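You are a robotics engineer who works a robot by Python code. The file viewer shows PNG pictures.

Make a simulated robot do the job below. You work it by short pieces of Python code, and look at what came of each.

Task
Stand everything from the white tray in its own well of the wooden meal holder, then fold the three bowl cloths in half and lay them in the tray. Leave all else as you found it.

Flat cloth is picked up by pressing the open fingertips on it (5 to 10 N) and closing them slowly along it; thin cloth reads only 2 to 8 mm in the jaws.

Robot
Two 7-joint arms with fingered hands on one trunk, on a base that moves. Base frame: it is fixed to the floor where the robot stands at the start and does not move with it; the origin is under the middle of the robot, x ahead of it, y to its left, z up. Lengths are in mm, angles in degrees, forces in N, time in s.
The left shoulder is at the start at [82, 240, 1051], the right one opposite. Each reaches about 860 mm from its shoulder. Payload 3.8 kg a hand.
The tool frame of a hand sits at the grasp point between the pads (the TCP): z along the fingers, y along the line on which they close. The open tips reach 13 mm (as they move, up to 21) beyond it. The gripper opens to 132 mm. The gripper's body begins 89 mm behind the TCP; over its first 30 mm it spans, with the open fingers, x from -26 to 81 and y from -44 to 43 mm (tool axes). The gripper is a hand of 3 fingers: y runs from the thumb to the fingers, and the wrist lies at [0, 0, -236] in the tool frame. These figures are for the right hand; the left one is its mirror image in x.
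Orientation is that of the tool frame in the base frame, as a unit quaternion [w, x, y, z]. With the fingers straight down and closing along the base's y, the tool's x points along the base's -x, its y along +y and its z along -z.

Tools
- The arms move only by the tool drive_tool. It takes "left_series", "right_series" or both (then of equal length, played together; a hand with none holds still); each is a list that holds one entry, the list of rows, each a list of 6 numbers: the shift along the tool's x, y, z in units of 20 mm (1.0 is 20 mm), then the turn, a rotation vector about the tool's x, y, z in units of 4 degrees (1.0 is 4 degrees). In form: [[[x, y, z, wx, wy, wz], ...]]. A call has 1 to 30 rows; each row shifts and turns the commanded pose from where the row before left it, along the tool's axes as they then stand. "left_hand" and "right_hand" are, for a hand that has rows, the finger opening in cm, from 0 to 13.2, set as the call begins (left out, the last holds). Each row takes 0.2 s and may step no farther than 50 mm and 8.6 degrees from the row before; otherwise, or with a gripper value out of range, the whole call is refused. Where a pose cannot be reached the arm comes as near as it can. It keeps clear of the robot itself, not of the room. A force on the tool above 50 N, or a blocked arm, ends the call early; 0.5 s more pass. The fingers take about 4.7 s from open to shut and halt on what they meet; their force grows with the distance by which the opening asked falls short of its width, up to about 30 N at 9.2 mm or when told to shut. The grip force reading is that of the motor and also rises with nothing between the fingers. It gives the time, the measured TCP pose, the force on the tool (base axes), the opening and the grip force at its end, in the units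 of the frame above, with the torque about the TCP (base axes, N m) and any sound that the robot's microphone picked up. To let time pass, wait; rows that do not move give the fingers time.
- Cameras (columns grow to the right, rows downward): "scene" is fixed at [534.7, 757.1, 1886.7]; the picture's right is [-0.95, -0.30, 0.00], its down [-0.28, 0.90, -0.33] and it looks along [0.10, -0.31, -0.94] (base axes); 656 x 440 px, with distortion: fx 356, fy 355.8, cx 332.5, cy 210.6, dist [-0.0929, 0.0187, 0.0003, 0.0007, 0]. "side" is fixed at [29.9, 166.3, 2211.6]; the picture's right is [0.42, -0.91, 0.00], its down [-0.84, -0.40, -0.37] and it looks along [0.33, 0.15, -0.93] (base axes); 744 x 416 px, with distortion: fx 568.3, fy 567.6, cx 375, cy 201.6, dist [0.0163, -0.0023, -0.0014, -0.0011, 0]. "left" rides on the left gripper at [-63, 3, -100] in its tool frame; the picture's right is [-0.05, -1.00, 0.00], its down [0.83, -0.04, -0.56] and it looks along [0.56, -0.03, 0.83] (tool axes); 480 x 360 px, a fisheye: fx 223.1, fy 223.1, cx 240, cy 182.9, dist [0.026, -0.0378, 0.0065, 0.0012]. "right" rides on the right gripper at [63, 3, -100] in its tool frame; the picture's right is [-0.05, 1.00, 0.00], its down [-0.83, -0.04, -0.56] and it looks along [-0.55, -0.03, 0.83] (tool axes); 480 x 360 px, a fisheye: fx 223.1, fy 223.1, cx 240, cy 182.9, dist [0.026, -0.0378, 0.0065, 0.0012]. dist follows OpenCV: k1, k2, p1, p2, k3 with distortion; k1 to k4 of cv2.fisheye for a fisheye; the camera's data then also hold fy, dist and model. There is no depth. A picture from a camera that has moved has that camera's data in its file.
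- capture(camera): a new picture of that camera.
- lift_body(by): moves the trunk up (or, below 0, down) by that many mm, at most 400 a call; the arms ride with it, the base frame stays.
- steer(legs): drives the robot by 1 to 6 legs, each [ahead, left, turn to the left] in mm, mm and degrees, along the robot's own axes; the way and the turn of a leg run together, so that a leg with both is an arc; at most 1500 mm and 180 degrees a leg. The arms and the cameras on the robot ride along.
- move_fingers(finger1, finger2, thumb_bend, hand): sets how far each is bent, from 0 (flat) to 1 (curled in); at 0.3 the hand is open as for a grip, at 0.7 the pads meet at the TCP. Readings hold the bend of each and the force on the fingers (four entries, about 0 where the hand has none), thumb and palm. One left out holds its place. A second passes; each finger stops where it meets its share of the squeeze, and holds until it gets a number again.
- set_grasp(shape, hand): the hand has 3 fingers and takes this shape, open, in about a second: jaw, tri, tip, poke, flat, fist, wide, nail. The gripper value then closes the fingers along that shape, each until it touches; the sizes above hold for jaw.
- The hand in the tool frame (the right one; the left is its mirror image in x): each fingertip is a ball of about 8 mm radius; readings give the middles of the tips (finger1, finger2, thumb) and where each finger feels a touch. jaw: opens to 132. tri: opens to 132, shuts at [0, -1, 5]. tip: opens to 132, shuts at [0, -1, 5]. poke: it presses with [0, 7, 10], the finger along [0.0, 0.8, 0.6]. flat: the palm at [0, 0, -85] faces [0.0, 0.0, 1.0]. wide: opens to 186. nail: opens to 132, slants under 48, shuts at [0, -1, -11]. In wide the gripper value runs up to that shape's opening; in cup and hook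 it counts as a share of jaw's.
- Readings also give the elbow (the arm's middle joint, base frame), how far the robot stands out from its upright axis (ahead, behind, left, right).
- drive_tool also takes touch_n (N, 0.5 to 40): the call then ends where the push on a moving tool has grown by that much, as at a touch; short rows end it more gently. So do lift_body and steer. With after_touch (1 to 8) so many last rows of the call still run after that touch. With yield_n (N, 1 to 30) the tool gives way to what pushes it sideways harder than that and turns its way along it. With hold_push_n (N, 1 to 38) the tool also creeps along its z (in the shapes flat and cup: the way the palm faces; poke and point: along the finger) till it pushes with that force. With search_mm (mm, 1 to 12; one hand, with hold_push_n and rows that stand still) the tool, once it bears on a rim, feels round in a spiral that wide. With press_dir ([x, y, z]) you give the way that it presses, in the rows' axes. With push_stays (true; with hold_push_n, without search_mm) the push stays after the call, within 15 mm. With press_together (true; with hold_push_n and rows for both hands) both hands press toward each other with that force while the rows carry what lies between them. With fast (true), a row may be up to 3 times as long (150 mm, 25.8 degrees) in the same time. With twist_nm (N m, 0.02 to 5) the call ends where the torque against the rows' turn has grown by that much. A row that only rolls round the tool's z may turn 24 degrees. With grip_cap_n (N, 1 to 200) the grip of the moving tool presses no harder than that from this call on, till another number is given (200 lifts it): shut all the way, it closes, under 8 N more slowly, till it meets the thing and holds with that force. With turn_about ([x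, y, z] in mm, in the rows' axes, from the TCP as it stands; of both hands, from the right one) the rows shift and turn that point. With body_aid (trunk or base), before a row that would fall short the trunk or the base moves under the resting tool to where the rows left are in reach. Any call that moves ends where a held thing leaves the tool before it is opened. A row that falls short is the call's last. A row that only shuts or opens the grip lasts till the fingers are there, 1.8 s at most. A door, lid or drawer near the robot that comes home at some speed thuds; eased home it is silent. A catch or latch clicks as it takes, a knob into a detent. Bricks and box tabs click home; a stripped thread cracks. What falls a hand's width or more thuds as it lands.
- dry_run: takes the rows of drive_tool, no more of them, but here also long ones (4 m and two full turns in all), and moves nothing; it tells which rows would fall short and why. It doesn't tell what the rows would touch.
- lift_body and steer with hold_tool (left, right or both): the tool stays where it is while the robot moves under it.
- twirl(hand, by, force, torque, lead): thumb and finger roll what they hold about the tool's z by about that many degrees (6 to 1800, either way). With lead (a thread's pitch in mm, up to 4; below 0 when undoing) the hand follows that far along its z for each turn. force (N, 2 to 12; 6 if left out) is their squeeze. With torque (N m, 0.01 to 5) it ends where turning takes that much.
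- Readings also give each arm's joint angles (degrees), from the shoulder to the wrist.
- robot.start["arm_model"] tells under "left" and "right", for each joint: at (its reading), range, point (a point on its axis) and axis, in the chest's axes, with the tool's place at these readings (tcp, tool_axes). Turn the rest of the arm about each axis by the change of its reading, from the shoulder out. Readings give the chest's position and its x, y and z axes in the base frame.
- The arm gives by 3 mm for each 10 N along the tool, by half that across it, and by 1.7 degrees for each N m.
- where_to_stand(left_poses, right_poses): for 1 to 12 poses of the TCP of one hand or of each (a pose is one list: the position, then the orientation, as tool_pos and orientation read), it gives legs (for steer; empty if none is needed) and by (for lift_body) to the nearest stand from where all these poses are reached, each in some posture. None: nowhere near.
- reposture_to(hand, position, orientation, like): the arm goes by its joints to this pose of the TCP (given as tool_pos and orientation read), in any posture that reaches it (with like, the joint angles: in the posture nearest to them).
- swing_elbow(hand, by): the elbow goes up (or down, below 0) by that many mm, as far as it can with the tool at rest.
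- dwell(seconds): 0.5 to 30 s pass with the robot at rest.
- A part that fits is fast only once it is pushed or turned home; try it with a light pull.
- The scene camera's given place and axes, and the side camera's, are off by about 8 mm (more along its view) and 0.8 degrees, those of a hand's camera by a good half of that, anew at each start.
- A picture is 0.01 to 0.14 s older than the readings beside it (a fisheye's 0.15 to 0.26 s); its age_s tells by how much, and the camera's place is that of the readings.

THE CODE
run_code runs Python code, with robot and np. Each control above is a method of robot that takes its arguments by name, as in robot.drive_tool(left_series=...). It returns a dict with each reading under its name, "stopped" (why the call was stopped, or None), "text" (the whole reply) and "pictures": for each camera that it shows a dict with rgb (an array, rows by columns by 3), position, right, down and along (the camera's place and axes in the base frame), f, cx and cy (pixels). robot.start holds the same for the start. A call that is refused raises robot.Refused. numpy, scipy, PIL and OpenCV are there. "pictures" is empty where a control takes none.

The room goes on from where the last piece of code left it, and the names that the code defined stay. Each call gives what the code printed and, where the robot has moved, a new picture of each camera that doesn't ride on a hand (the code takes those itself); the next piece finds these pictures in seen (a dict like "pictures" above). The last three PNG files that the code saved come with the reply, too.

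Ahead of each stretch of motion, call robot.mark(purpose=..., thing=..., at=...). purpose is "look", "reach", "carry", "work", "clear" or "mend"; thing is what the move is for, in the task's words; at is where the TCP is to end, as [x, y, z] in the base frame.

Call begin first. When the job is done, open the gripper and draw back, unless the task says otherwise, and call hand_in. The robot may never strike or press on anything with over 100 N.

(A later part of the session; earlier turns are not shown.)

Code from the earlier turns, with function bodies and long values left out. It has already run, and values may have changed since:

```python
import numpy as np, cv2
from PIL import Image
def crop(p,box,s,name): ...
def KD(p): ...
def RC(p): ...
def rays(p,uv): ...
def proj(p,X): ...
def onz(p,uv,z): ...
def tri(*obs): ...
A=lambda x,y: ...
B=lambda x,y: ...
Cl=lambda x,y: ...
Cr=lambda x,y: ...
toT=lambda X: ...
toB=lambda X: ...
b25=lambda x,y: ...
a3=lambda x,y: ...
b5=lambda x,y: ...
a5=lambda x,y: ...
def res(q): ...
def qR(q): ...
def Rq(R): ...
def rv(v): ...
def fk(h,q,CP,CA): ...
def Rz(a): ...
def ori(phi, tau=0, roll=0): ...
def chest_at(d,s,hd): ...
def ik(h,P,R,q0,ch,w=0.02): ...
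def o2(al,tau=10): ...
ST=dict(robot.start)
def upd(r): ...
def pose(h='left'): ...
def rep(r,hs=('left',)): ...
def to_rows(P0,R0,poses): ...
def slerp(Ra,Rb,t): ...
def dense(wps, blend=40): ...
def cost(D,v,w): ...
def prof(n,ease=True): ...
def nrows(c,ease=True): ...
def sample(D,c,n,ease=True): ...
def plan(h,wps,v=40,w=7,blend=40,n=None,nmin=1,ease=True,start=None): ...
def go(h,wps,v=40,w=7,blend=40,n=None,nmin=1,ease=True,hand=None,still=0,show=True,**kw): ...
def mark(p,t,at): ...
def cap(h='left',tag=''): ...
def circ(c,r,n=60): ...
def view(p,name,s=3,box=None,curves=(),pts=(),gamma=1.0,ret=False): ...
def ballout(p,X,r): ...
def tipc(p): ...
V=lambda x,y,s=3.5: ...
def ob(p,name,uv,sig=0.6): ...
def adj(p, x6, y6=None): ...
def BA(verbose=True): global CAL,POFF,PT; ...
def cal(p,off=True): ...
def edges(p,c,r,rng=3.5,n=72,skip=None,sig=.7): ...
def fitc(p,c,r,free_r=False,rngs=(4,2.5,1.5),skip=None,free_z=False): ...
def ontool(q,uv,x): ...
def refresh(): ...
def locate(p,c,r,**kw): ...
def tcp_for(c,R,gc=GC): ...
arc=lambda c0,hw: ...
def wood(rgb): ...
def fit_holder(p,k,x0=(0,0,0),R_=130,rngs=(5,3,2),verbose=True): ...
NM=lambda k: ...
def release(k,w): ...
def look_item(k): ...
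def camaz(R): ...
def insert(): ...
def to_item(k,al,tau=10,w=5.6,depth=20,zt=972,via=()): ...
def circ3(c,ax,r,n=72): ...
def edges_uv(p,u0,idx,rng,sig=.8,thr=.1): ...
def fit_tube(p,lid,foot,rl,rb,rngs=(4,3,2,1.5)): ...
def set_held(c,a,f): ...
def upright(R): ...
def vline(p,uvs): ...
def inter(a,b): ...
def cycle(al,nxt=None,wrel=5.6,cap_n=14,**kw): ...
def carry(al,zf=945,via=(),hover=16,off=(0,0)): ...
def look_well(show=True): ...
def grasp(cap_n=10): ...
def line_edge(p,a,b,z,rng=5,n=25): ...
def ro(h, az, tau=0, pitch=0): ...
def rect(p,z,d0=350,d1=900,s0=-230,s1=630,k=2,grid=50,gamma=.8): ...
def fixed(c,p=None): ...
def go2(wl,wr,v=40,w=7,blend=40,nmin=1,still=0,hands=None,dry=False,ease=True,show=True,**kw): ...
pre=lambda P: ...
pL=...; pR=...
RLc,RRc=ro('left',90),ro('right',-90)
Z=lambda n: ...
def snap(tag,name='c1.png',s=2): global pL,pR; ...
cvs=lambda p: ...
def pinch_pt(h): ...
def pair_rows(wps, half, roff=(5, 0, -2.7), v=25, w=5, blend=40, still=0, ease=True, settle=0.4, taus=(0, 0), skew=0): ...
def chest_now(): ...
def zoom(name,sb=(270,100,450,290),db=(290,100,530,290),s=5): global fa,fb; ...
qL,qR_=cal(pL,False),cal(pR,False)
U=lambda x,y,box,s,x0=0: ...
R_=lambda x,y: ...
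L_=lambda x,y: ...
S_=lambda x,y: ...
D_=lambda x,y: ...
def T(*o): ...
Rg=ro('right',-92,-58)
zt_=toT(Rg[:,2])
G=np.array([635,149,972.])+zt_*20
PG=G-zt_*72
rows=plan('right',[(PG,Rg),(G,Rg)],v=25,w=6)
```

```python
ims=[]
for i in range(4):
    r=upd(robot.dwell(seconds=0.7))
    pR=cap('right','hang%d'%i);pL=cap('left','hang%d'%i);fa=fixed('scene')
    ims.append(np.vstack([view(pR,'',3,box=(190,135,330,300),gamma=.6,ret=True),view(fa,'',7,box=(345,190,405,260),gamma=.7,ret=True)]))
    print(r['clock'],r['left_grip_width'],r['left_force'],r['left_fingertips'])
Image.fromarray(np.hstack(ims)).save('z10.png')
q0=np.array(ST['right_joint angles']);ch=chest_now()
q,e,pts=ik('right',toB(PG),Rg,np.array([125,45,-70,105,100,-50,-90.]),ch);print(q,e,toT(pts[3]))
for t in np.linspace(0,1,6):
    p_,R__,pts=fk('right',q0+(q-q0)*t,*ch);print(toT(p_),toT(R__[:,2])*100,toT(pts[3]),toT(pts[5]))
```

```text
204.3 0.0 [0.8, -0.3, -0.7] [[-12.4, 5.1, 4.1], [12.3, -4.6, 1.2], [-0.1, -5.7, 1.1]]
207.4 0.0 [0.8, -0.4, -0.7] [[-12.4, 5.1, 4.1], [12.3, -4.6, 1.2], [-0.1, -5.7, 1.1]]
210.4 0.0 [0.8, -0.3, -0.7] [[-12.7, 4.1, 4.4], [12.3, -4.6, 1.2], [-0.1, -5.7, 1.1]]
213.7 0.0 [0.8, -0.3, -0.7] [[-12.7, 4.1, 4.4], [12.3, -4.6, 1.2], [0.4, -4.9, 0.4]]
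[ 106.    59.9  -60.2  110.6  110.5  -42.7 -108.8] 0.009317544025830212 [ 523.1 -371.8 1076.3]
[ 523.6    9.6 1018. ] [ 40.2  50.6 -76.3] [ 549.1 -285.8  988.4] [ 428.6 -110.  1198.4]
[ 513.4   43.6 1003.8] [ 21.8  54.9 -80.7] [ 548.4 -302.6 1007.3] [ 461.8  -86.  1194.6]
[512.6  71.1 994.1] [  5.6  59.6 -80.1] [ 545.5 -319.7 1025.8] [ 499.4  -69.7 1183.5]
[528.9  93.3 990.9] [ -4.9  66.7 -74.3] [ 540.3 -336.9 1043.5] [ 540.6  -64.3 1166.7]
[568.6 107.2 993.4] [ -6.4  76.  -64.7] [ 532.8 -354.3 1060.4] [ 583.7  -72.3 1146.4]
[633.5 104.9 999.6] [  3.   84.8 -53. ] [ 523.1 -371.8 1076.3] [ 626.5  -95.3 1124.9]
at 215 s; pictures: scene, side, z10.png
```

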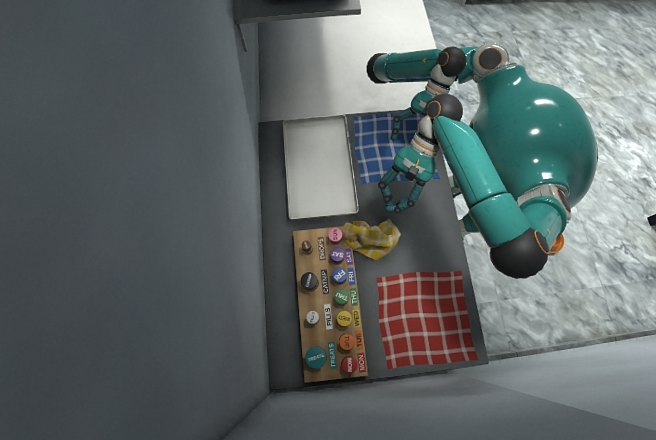

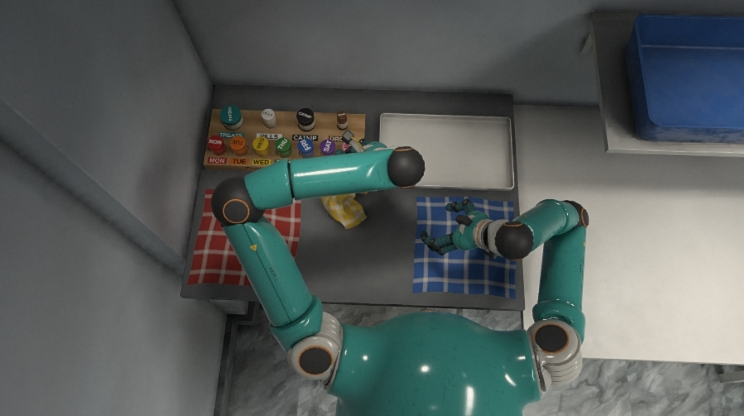

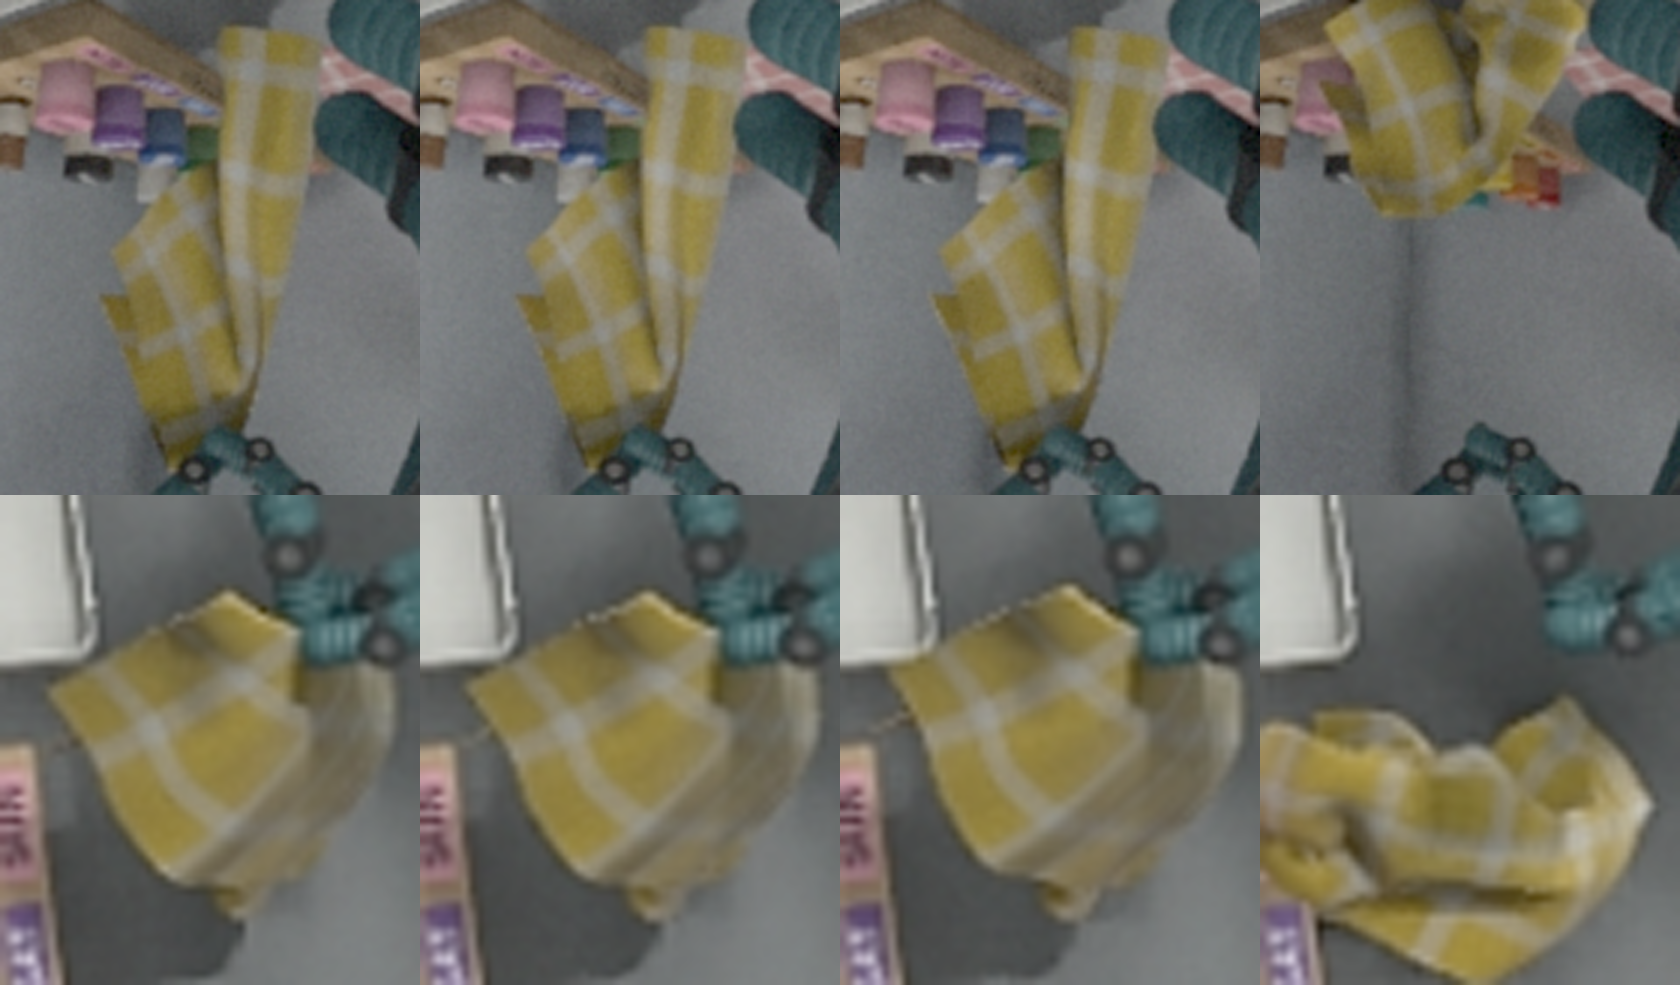

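```python
r=upd(robot.dwell(seconds=0.5));print(r['text'][-300:])
pR=cap('right','fell');pL=cap('left','fell');fa=fixed('scene');fb=fixed('side')
Image.fromarray(np.hstack([view(fa,'',12,box=(330,205,410,275),gamma=.7,ret=True),view(fb,'',12,box=(305,170,385,240),gamma=.7,ret=True)])).save('y1.png')
Image.fromarray(np.hstack([view(pL,'',7,box=(180,110,310,260),gamma=.7,ret=True),view(pR,'',7,box=(185,90,315,240),gamma=.6,ret=True)])).save('y2.png')
```

```text
4.8, -41.4]
right_elbow: [617.0, -48.1, 988.9]
trunk travel left (down, up): [-364.0, 118.0]
robot x, y, heading: [128.5, 86.2, 23.4]
stands out: [510.0, 280.0, 420.0, 390.0]
chest position: [170.4, 103.4, 1062.4]
chest axes: [[0.8117, 0.3493, -0.4681], [-0.3953, 0.9186, 0.0], [0.43, 0.185, 0.8837]]
at 215 s; pictures: scene, side, y1.png, y2.png
```

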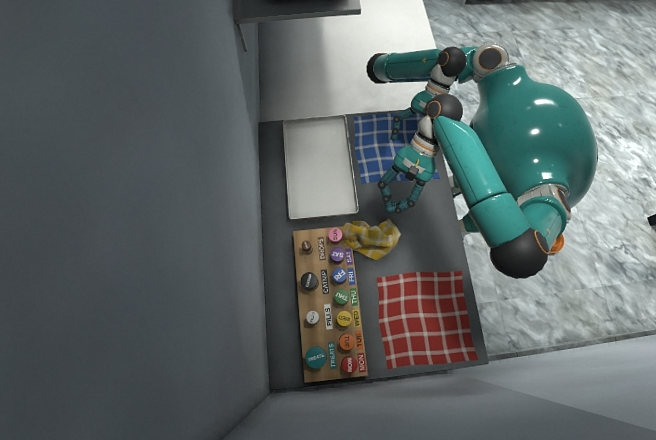

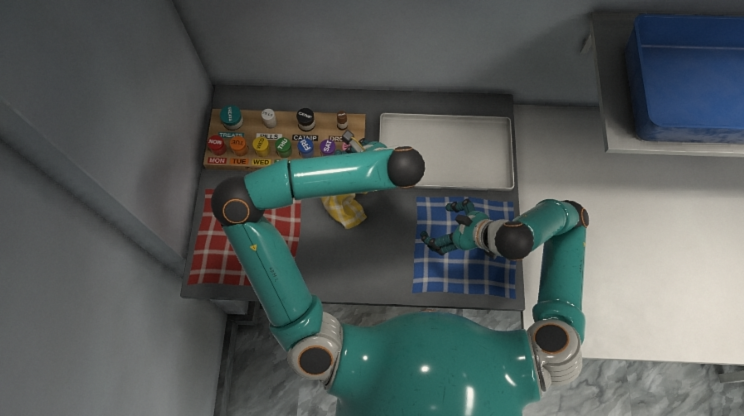

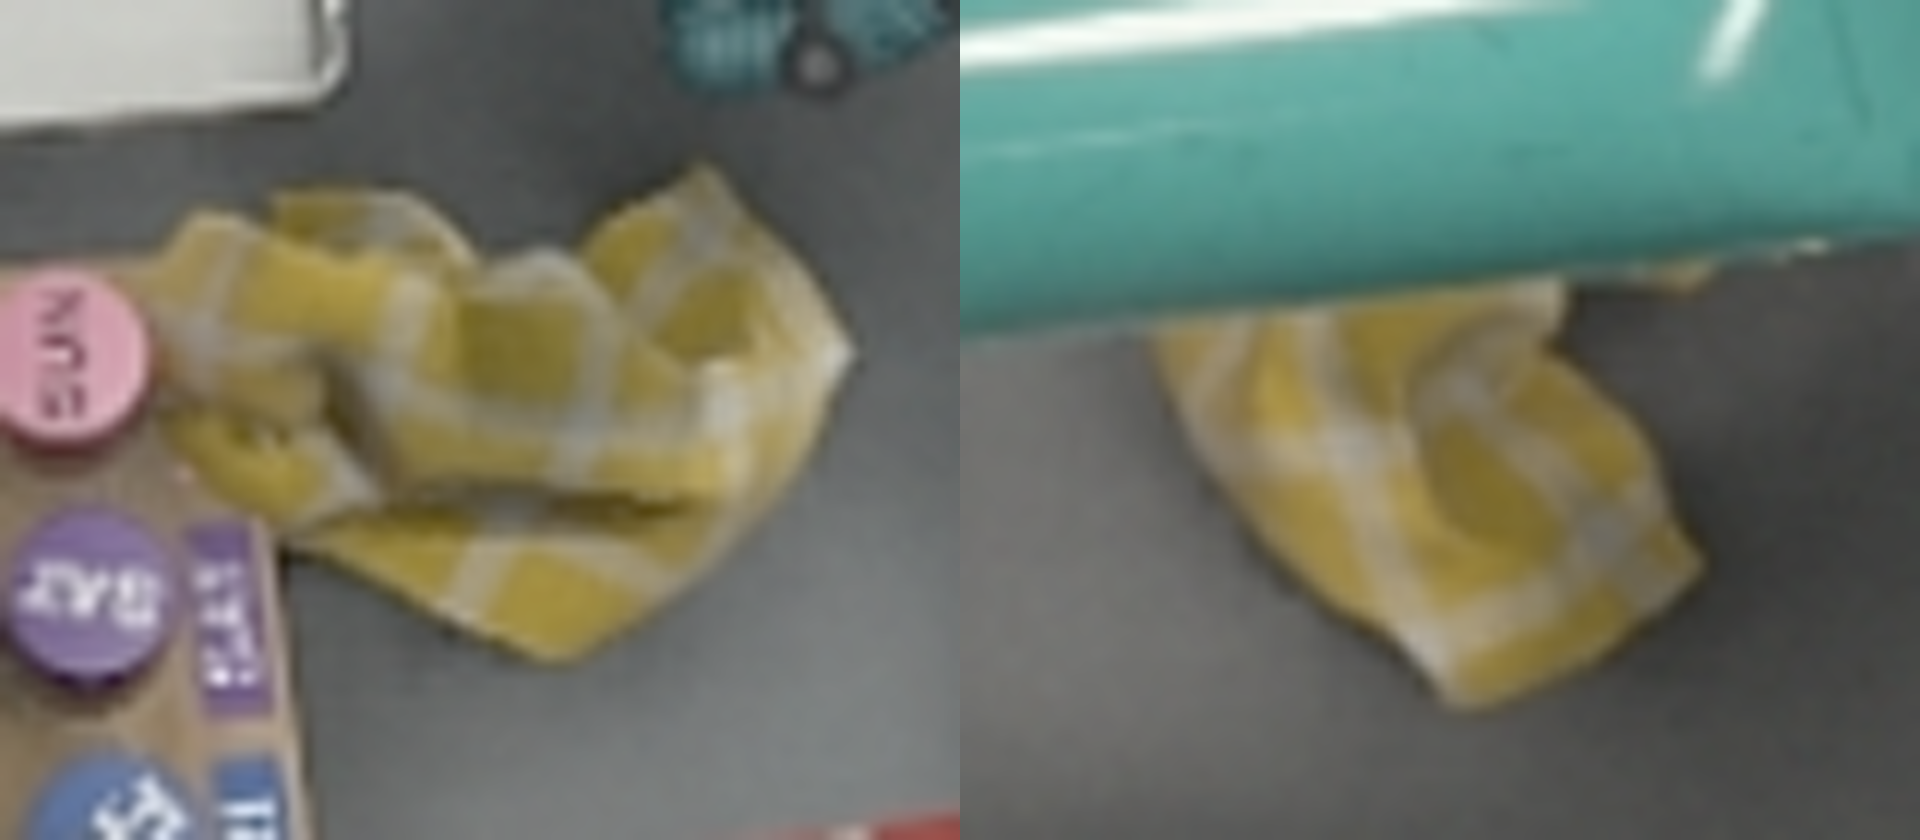

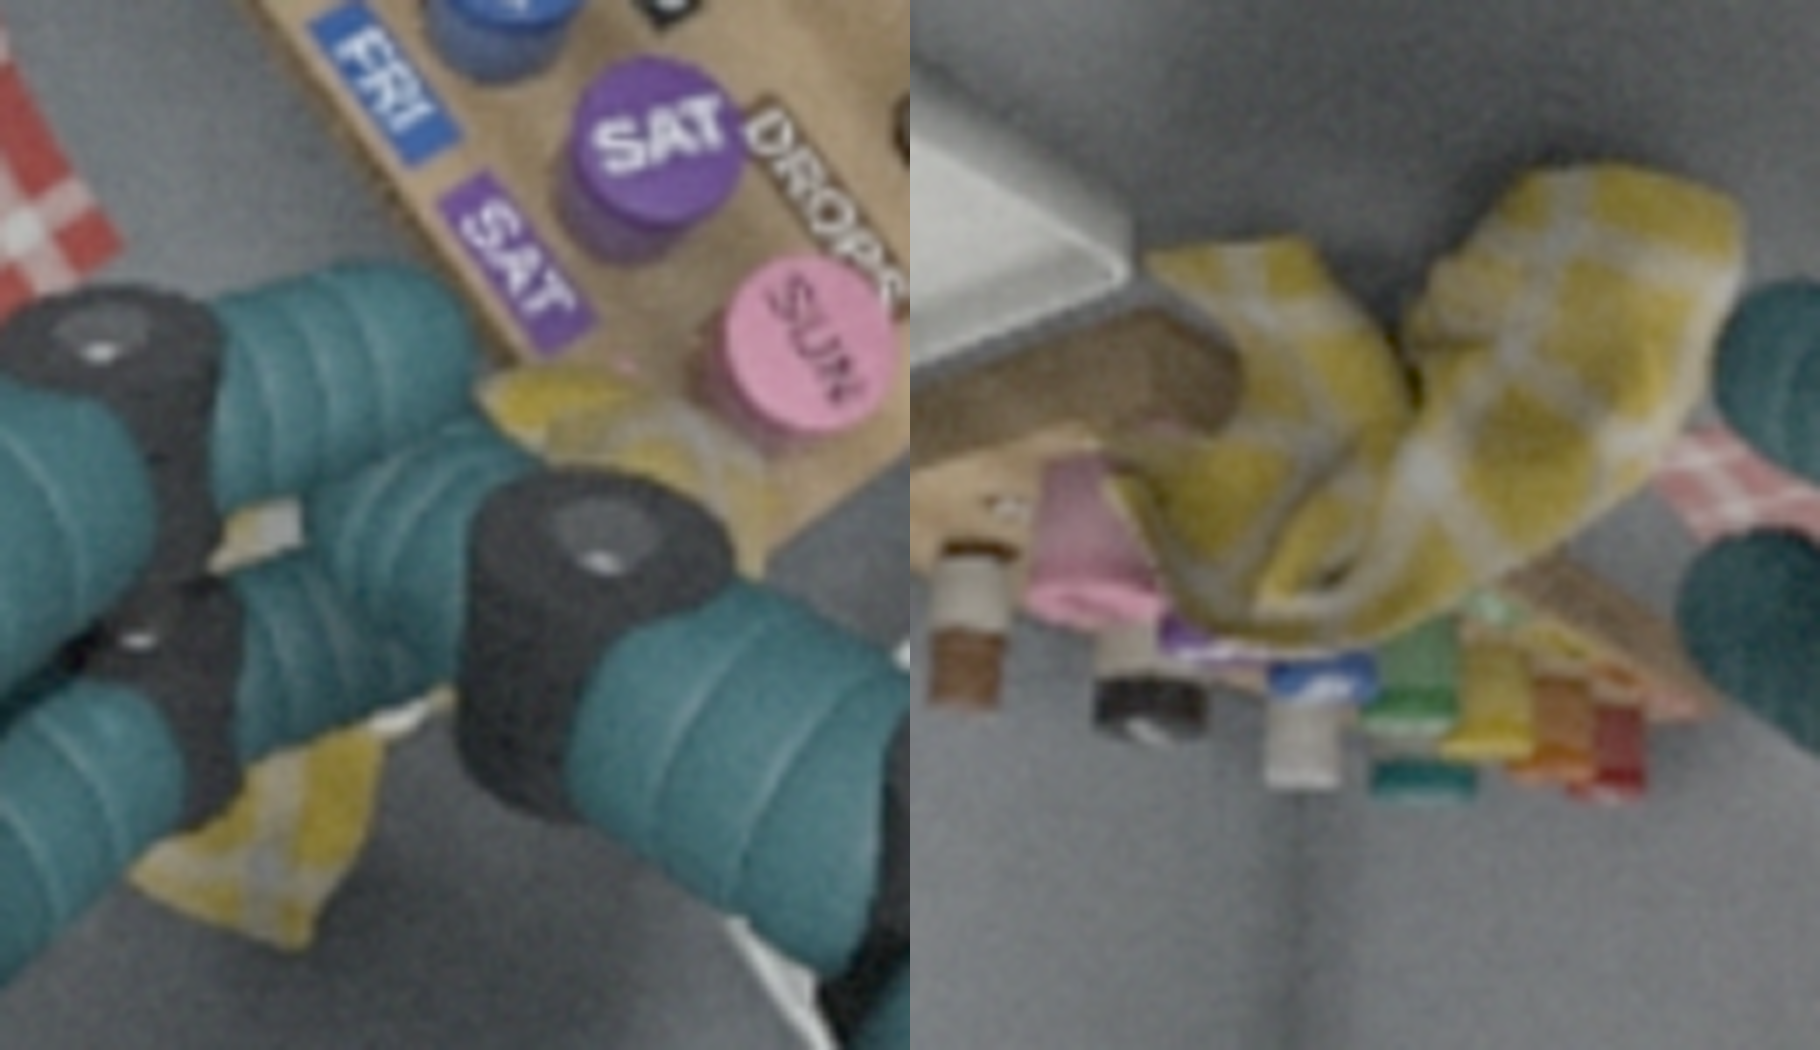

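```python
BL=np.array([525,12,950.]);BR=np.array([523,-165,950.])
ch=chest_now();q0=np.array(ST['right_joint angles'])
qb,e,pts=ik('right',toB(BR),RRc,np.array([128,85,-72,135,105,-92,-100.]),ch);print(qb,e,toT(pts[3]))
q,e,pts=ik('right',toB(BR-[0,0,75]),RRc,qb,ch);print(q,e,toT(pts[3]))
for t in np.linspace(0,1,6):
    p_,R__,pts=fk('right',q0+(qb-q0)*t,*ch);print(toT(p_),toT(R__[:,2])*100,toT(pts[3]),toT(pts[5]))
go2([(BL,RLc)],[(BR,RRc)],dry=True)
```

```text
[ 125.2   84.2  -72.9  132.8  113.2  -90.7 -102.4] 0.0014406584562810148 [ 432.6 -449.6 1171.1]
[ 116.5   82.8  -78.1  136.8  101.1  -83.  -100. ] 0.0030050632459231183 [ 443.  -451.5 1142.1]
[ 523.6    9.6 1018. ] [ 40.2  50.6 -76.3] [ 549.1 -285.8  988.4] [ 428.6 -110.  1198.4]
[524.2 -10.5 993.3] [ 36.9  34.8 -86.2] [ 546.5 -320.2 1036.4] [ 437.1  -92.7 1197. ]
[527.9 -44.4 972.3] [ 31.4  18.5 -93.1] [ 532.5 -354.3 1081.3] [ 453.7  -87.9 1192.4]
[530.5 -85.8 958.5] [ 22.9   5.2 -97.2] [ 508.  -387.6 1120.4] [ 476.4  -98.  1188.2]
[ 528.9 -128.   951.6] [ 11.7  -1.7 -99.3] [ 474.  -419.7 1151. ] [ 501.2 -123.8 1186.3]
[ 523. -165.  950.] [   0.    0. -100.] [ 432.6 -449.6 1171.1] [ 523.  -164.9 1186.3]
10 every row is in reach
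left fingertips at the last pose, as now bent (base frame): [[472.0, 228.0, 947.0], [484.0, 207.0, 948.0], [484.0, 220.0, 949.0]]
right fingertips at the last pose, as now bent (base frame): [[511.0, 25.0, 945.0], [502.0, 48.0, 944.0], [586.0, 71.0, 946.0]]
at 215 s; pictures: scene, side
```

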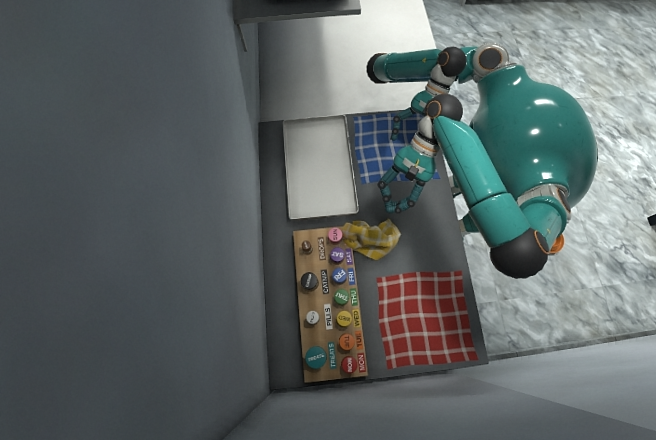

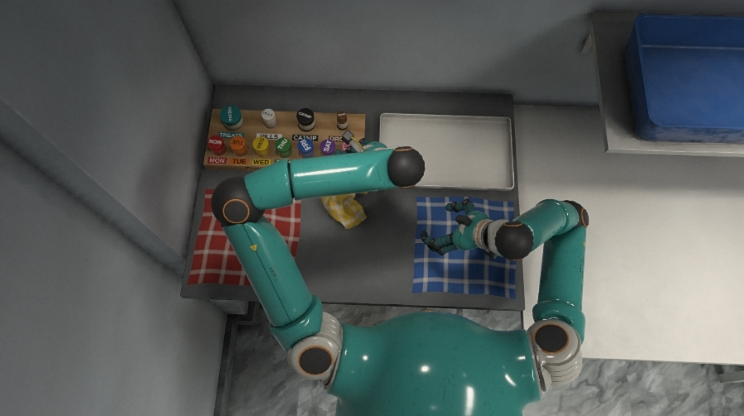

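```python
mark('reach','blue bowl cloth',(523,-165,876))
r=upd(robot.reposture_to(hand='right',position=[float(x) for x in toB(BR)],orientation=Rq(RRc),like=[float(x) for x in qb]));rep(r,('right',))
mark('reach','blue bowl cloth',(525,12,878))
r=go('left',[(BL,RLc)],hand=7.0,nmin=11,still=2,grip_cap_n=200)
snap('hBlue','c5.png')
Image.fromarray(np.hstack([rect(cal(x,False),z,370,670,-220,80,k=3) for x,z in((pL,861),(pR,859))])).save('c6.png')
```

```text
t 217.5 stopped: None chest [170.3, 103.5, 1062.7] {}
  right T [ 523.2 -165.   949.7] z-axis [   0.1   -0.2 -100. ] camaz -89.8 F [-0.2 -0.  -0.2] w 69.4 gf 0.0 [0.1, 0.0, 0.0, 0.1, 0.0, 0.1] 
    elbow [ 432.4 -449.6 1173.2] q [125.8, 84.3, -73.8, 132.9, 113.2, -90.3, -102.6]
t 220.2 stopped: None chest [170.4, 103.4, 1062.4] {}
  left T [524.   11.7 949.6] z-axis [  -0.4   -0.1 -100. ] camaz 90.2 F [0.2 0.1 0.2] w 69.1 gf 0.0 [0.0, 0.0, 0.1, 0.1, 0.0, 0.0] 
    elbow [ 522.5  307.4 1232.1] q [143.6, 44.7, -87.7, 113.1, -63.6, 78.7, 94.9]
at 220 s; pictures: scene, side, c5.png, c6.png
```

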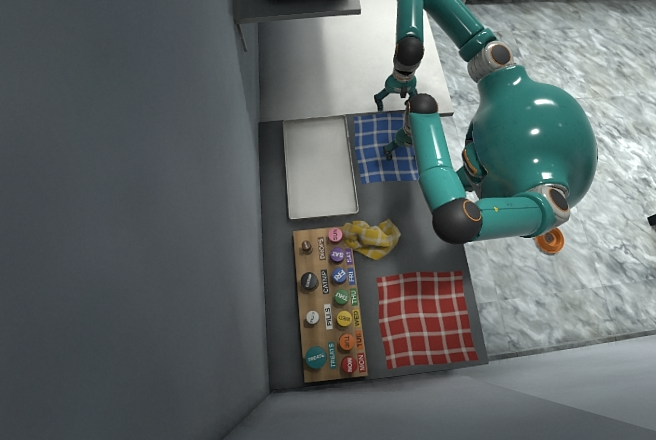

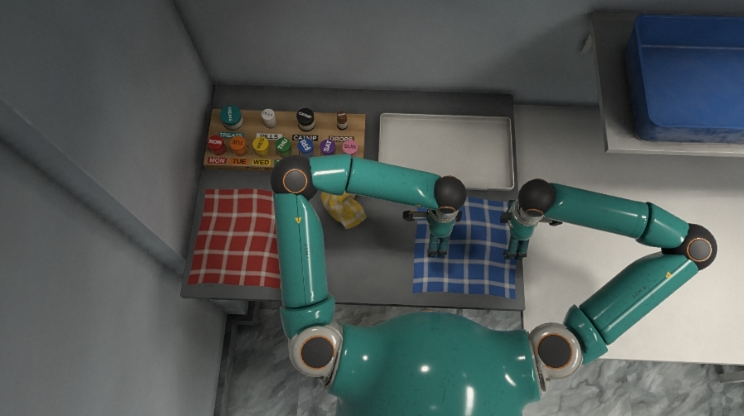

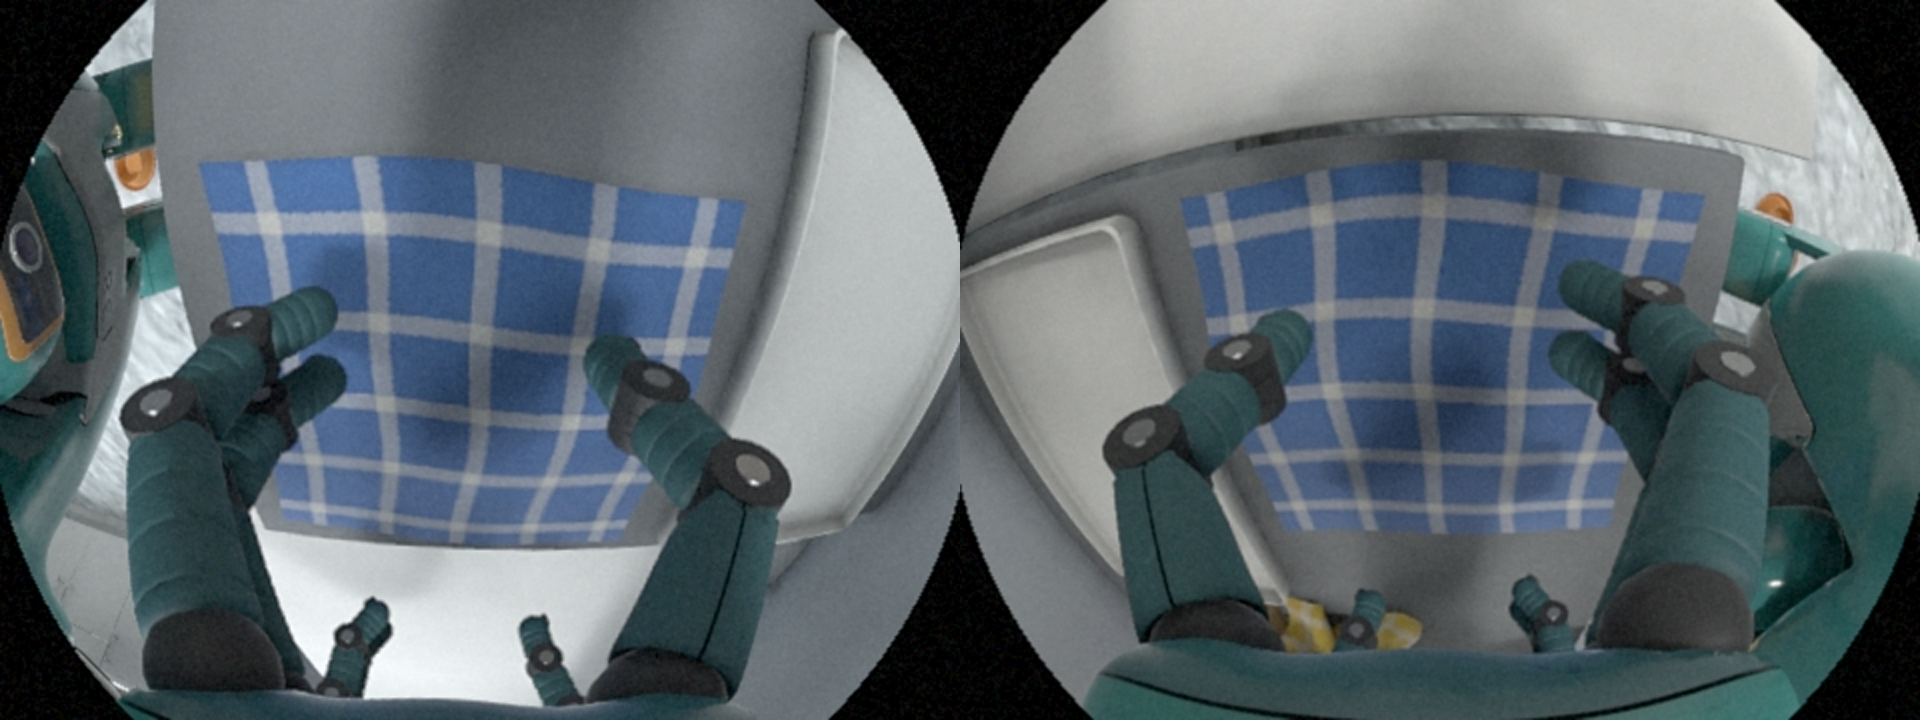

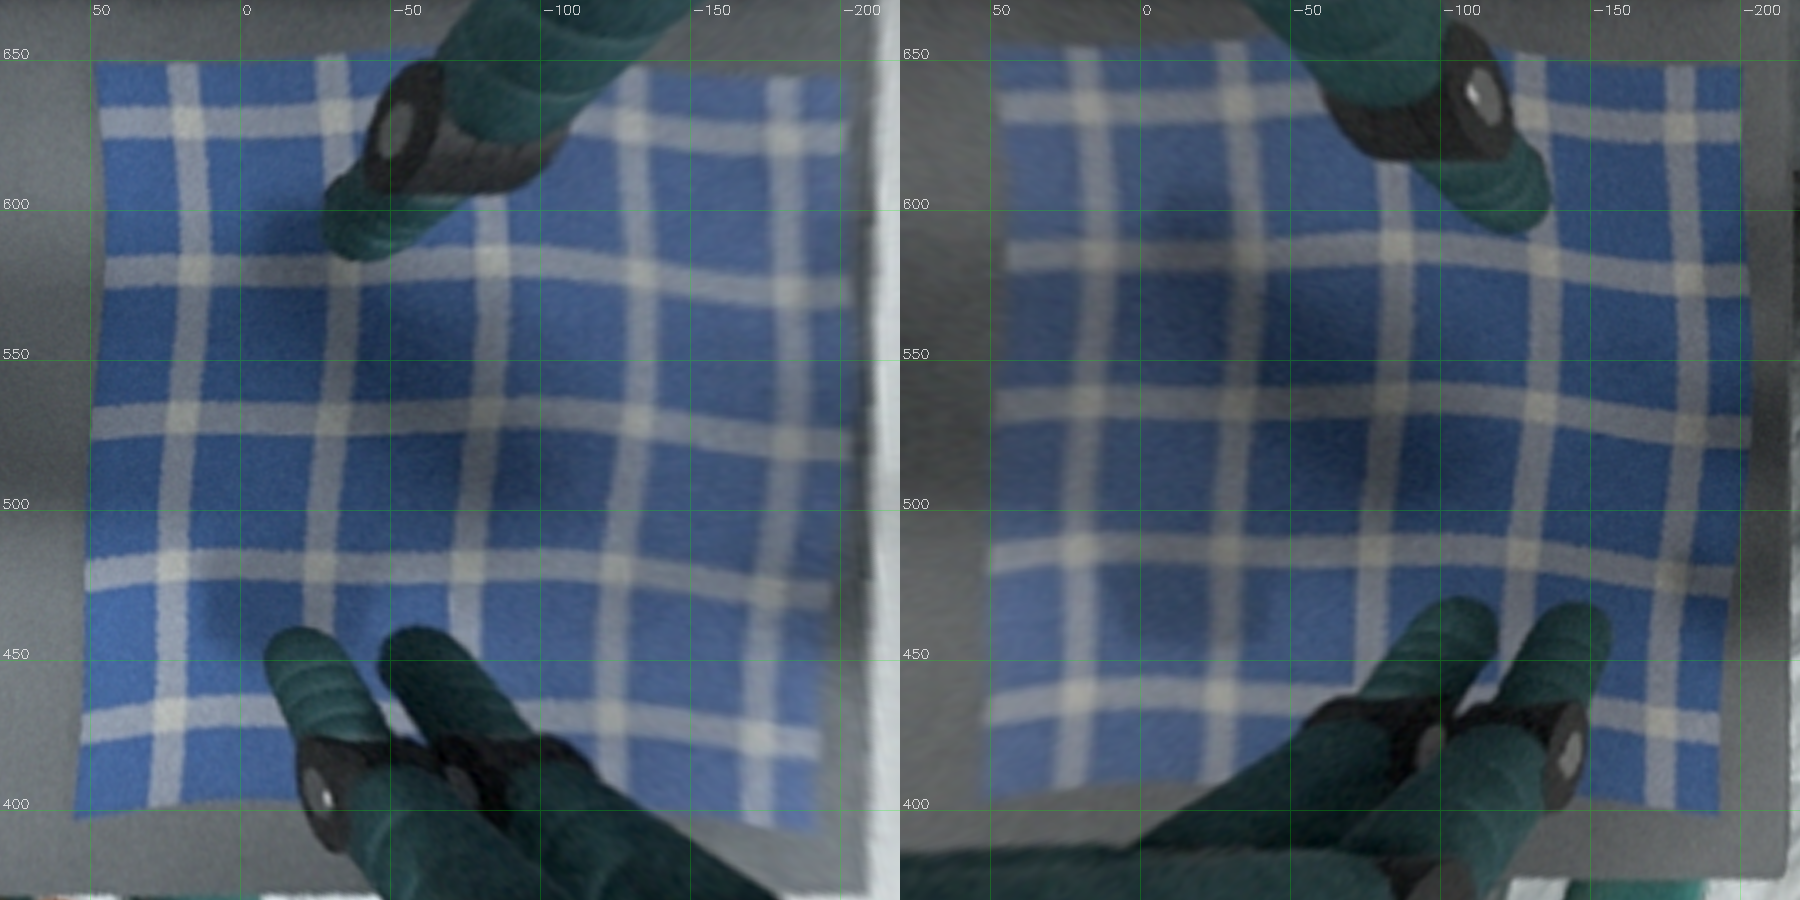

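```python
mark('reach','blue bowl cloth',(527,13,877))
r=go2([((527,13,882),RLc)],[((523.3,-167,879),RRc)],v=25,show=False)
r=upd(robot.drive_tool(left_series=Z(5),right_series=Z(5),hold_push_n=7));rep(r,('left','right'))
mark('work','blue bowl cloth',(527,13,877))
r=upd(robot.drive_tool(left_series=Z(12),right_series=Z(12),left_hand=0,right_hand=0,hold_push_n=7,grip_cap_n=7));rep(r,('left','right'))
def tips(r):
    for h in('left','right'):print('  ',h,r[h+'_grip_width'],r[h+'_finger_force'],r[h+'_fingertips'],r[h+'_bend'])
tips(r)
snap('pinchB','c7.png')
```

```text
t 223.0 stopped: None chest [169.9, 103.3, 1063.5] {}
  left T [527.4  13.3 877.3] z-axis [  -0.4   -0.1 -100. ] camaz 89.7 F [0.9 0.5 6.6] w 68.5 gf 0.1 [0.1, 0.0, 0.1, 0.0, 0.1, 0.0] 
    elbow [ 539.8  299.2 1199. ] q [137.6, 42.0, -93.4, 115.7, -72.4, 71.7, 97.6]
  right T [ 523.  -166.6  874.7] z-axis [  -0.7    0.3 -100. ] camaz -89.8 F [ 0.5 -1.1  7.4] w 69.1 gf 0.1 [0.1, 0.0, 0.0, 0.0, 0.0, 0.1] 
    elbow [ 441.5 -453.5 1141. ] q [115.6, 83.1, -77.7, 136.5, 101.3, -82.9, -100.9]
t 228.3 stopped: None chest [168.9, 103.0, 1063.6] {}
  left T [525.2  13.4 877.5] z-axis [  -0.5    0.4 -100. ] camaz 89.9 F [-3.1  0.9  6.7] w 21.4 gf 7.4 [0.1, 0.1, 0.0, 0.0, 0.0, 0.1] 
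    elbow [ 539.8  299.2 1199. ] q [137.6, 41.9, -93.4, 115.8, -72.4, 71.7, 97.9]
  right T [ 520.1 -166.4  874.4] z-axis [  -0.8    0.2 -100. ] camaz -90.0 F [-5.  -0.5  7.6] w 21.1 gf 7.1 [0.0, 0.0, 0.1, 0.1, 0.1, 0.0] 
    elbow [ 442.  -452.7 1141.1] q [115.6, 82.9, -77.7, 136.8, 101.3, -83.0, -100.4]
   left 21.4 7.4 [[-12.7, 29.4, 4.8], [12.1, 22.8, 4.0], [0.2, -5.0, 2.0]] [0.57, 0.61, 0.71]
   right 21.1 7.1 [[11.8, 28.4, 5.4], [-12.0, 19.3, 4.1], [-0.2, -7.3, 1.9]] [0.58, 0.64, 0.69]
at 228 s; pictures: scene, side, c7.png
```

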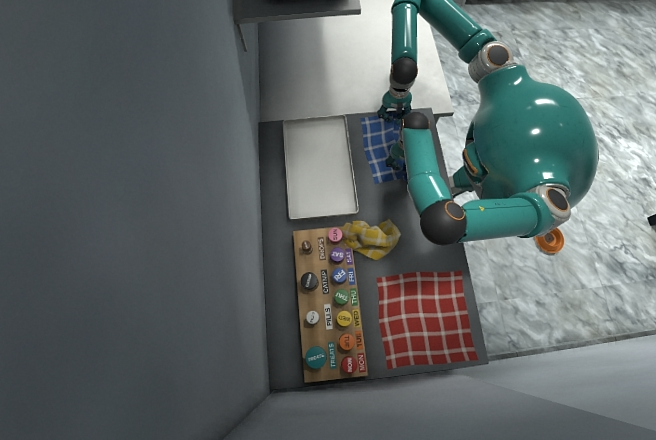

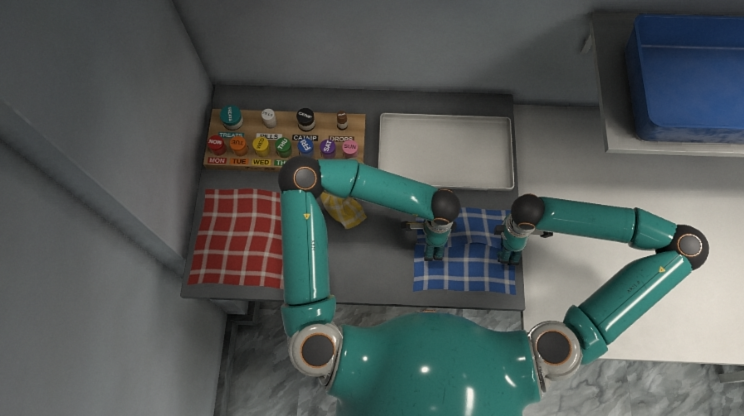

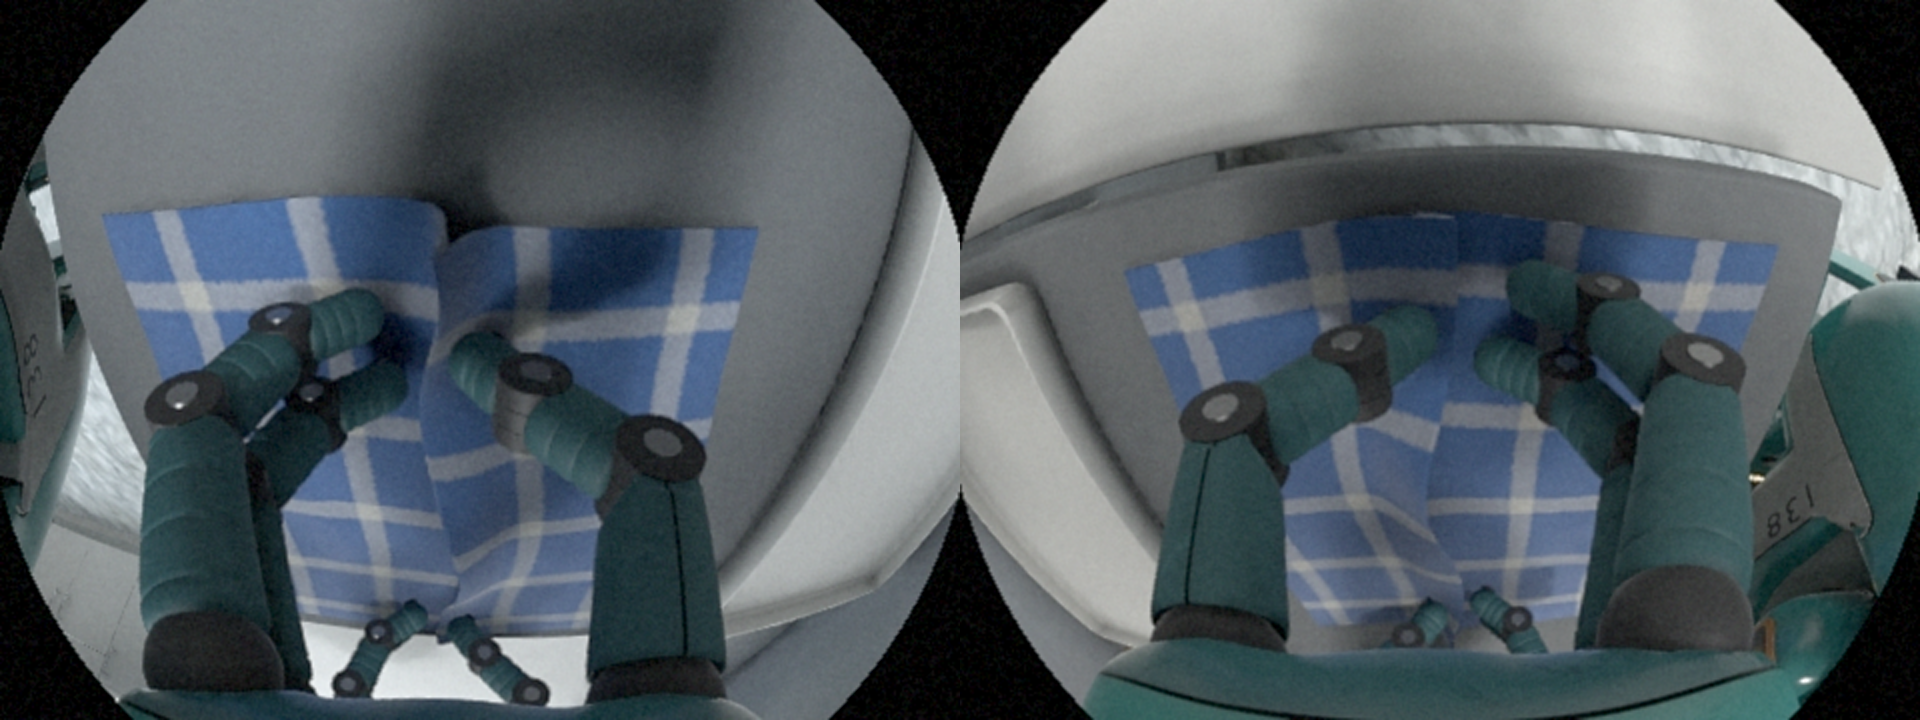

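```python
Image.fromarray(np.hstack([view(pL,'',5.5,box=(150,85,310,330),gamma=.6,ret=True),view(pR,'',5.5,box=(170,85,330,330),gamma=.6,ret=True)])).save('y3.png')
fb=fixed('side');fa=fixed('scene')
Image.fromarray(np.hstack([view(fb,'',9,box=(405,195,530,300),gamma=.7,ret=True),view(fa,'',9,box=(350,95,430,200),gamma=.7,ret=True)])).save('y4.png')
```

```text
at 228 s; pictures: y3.png, y4.png
```

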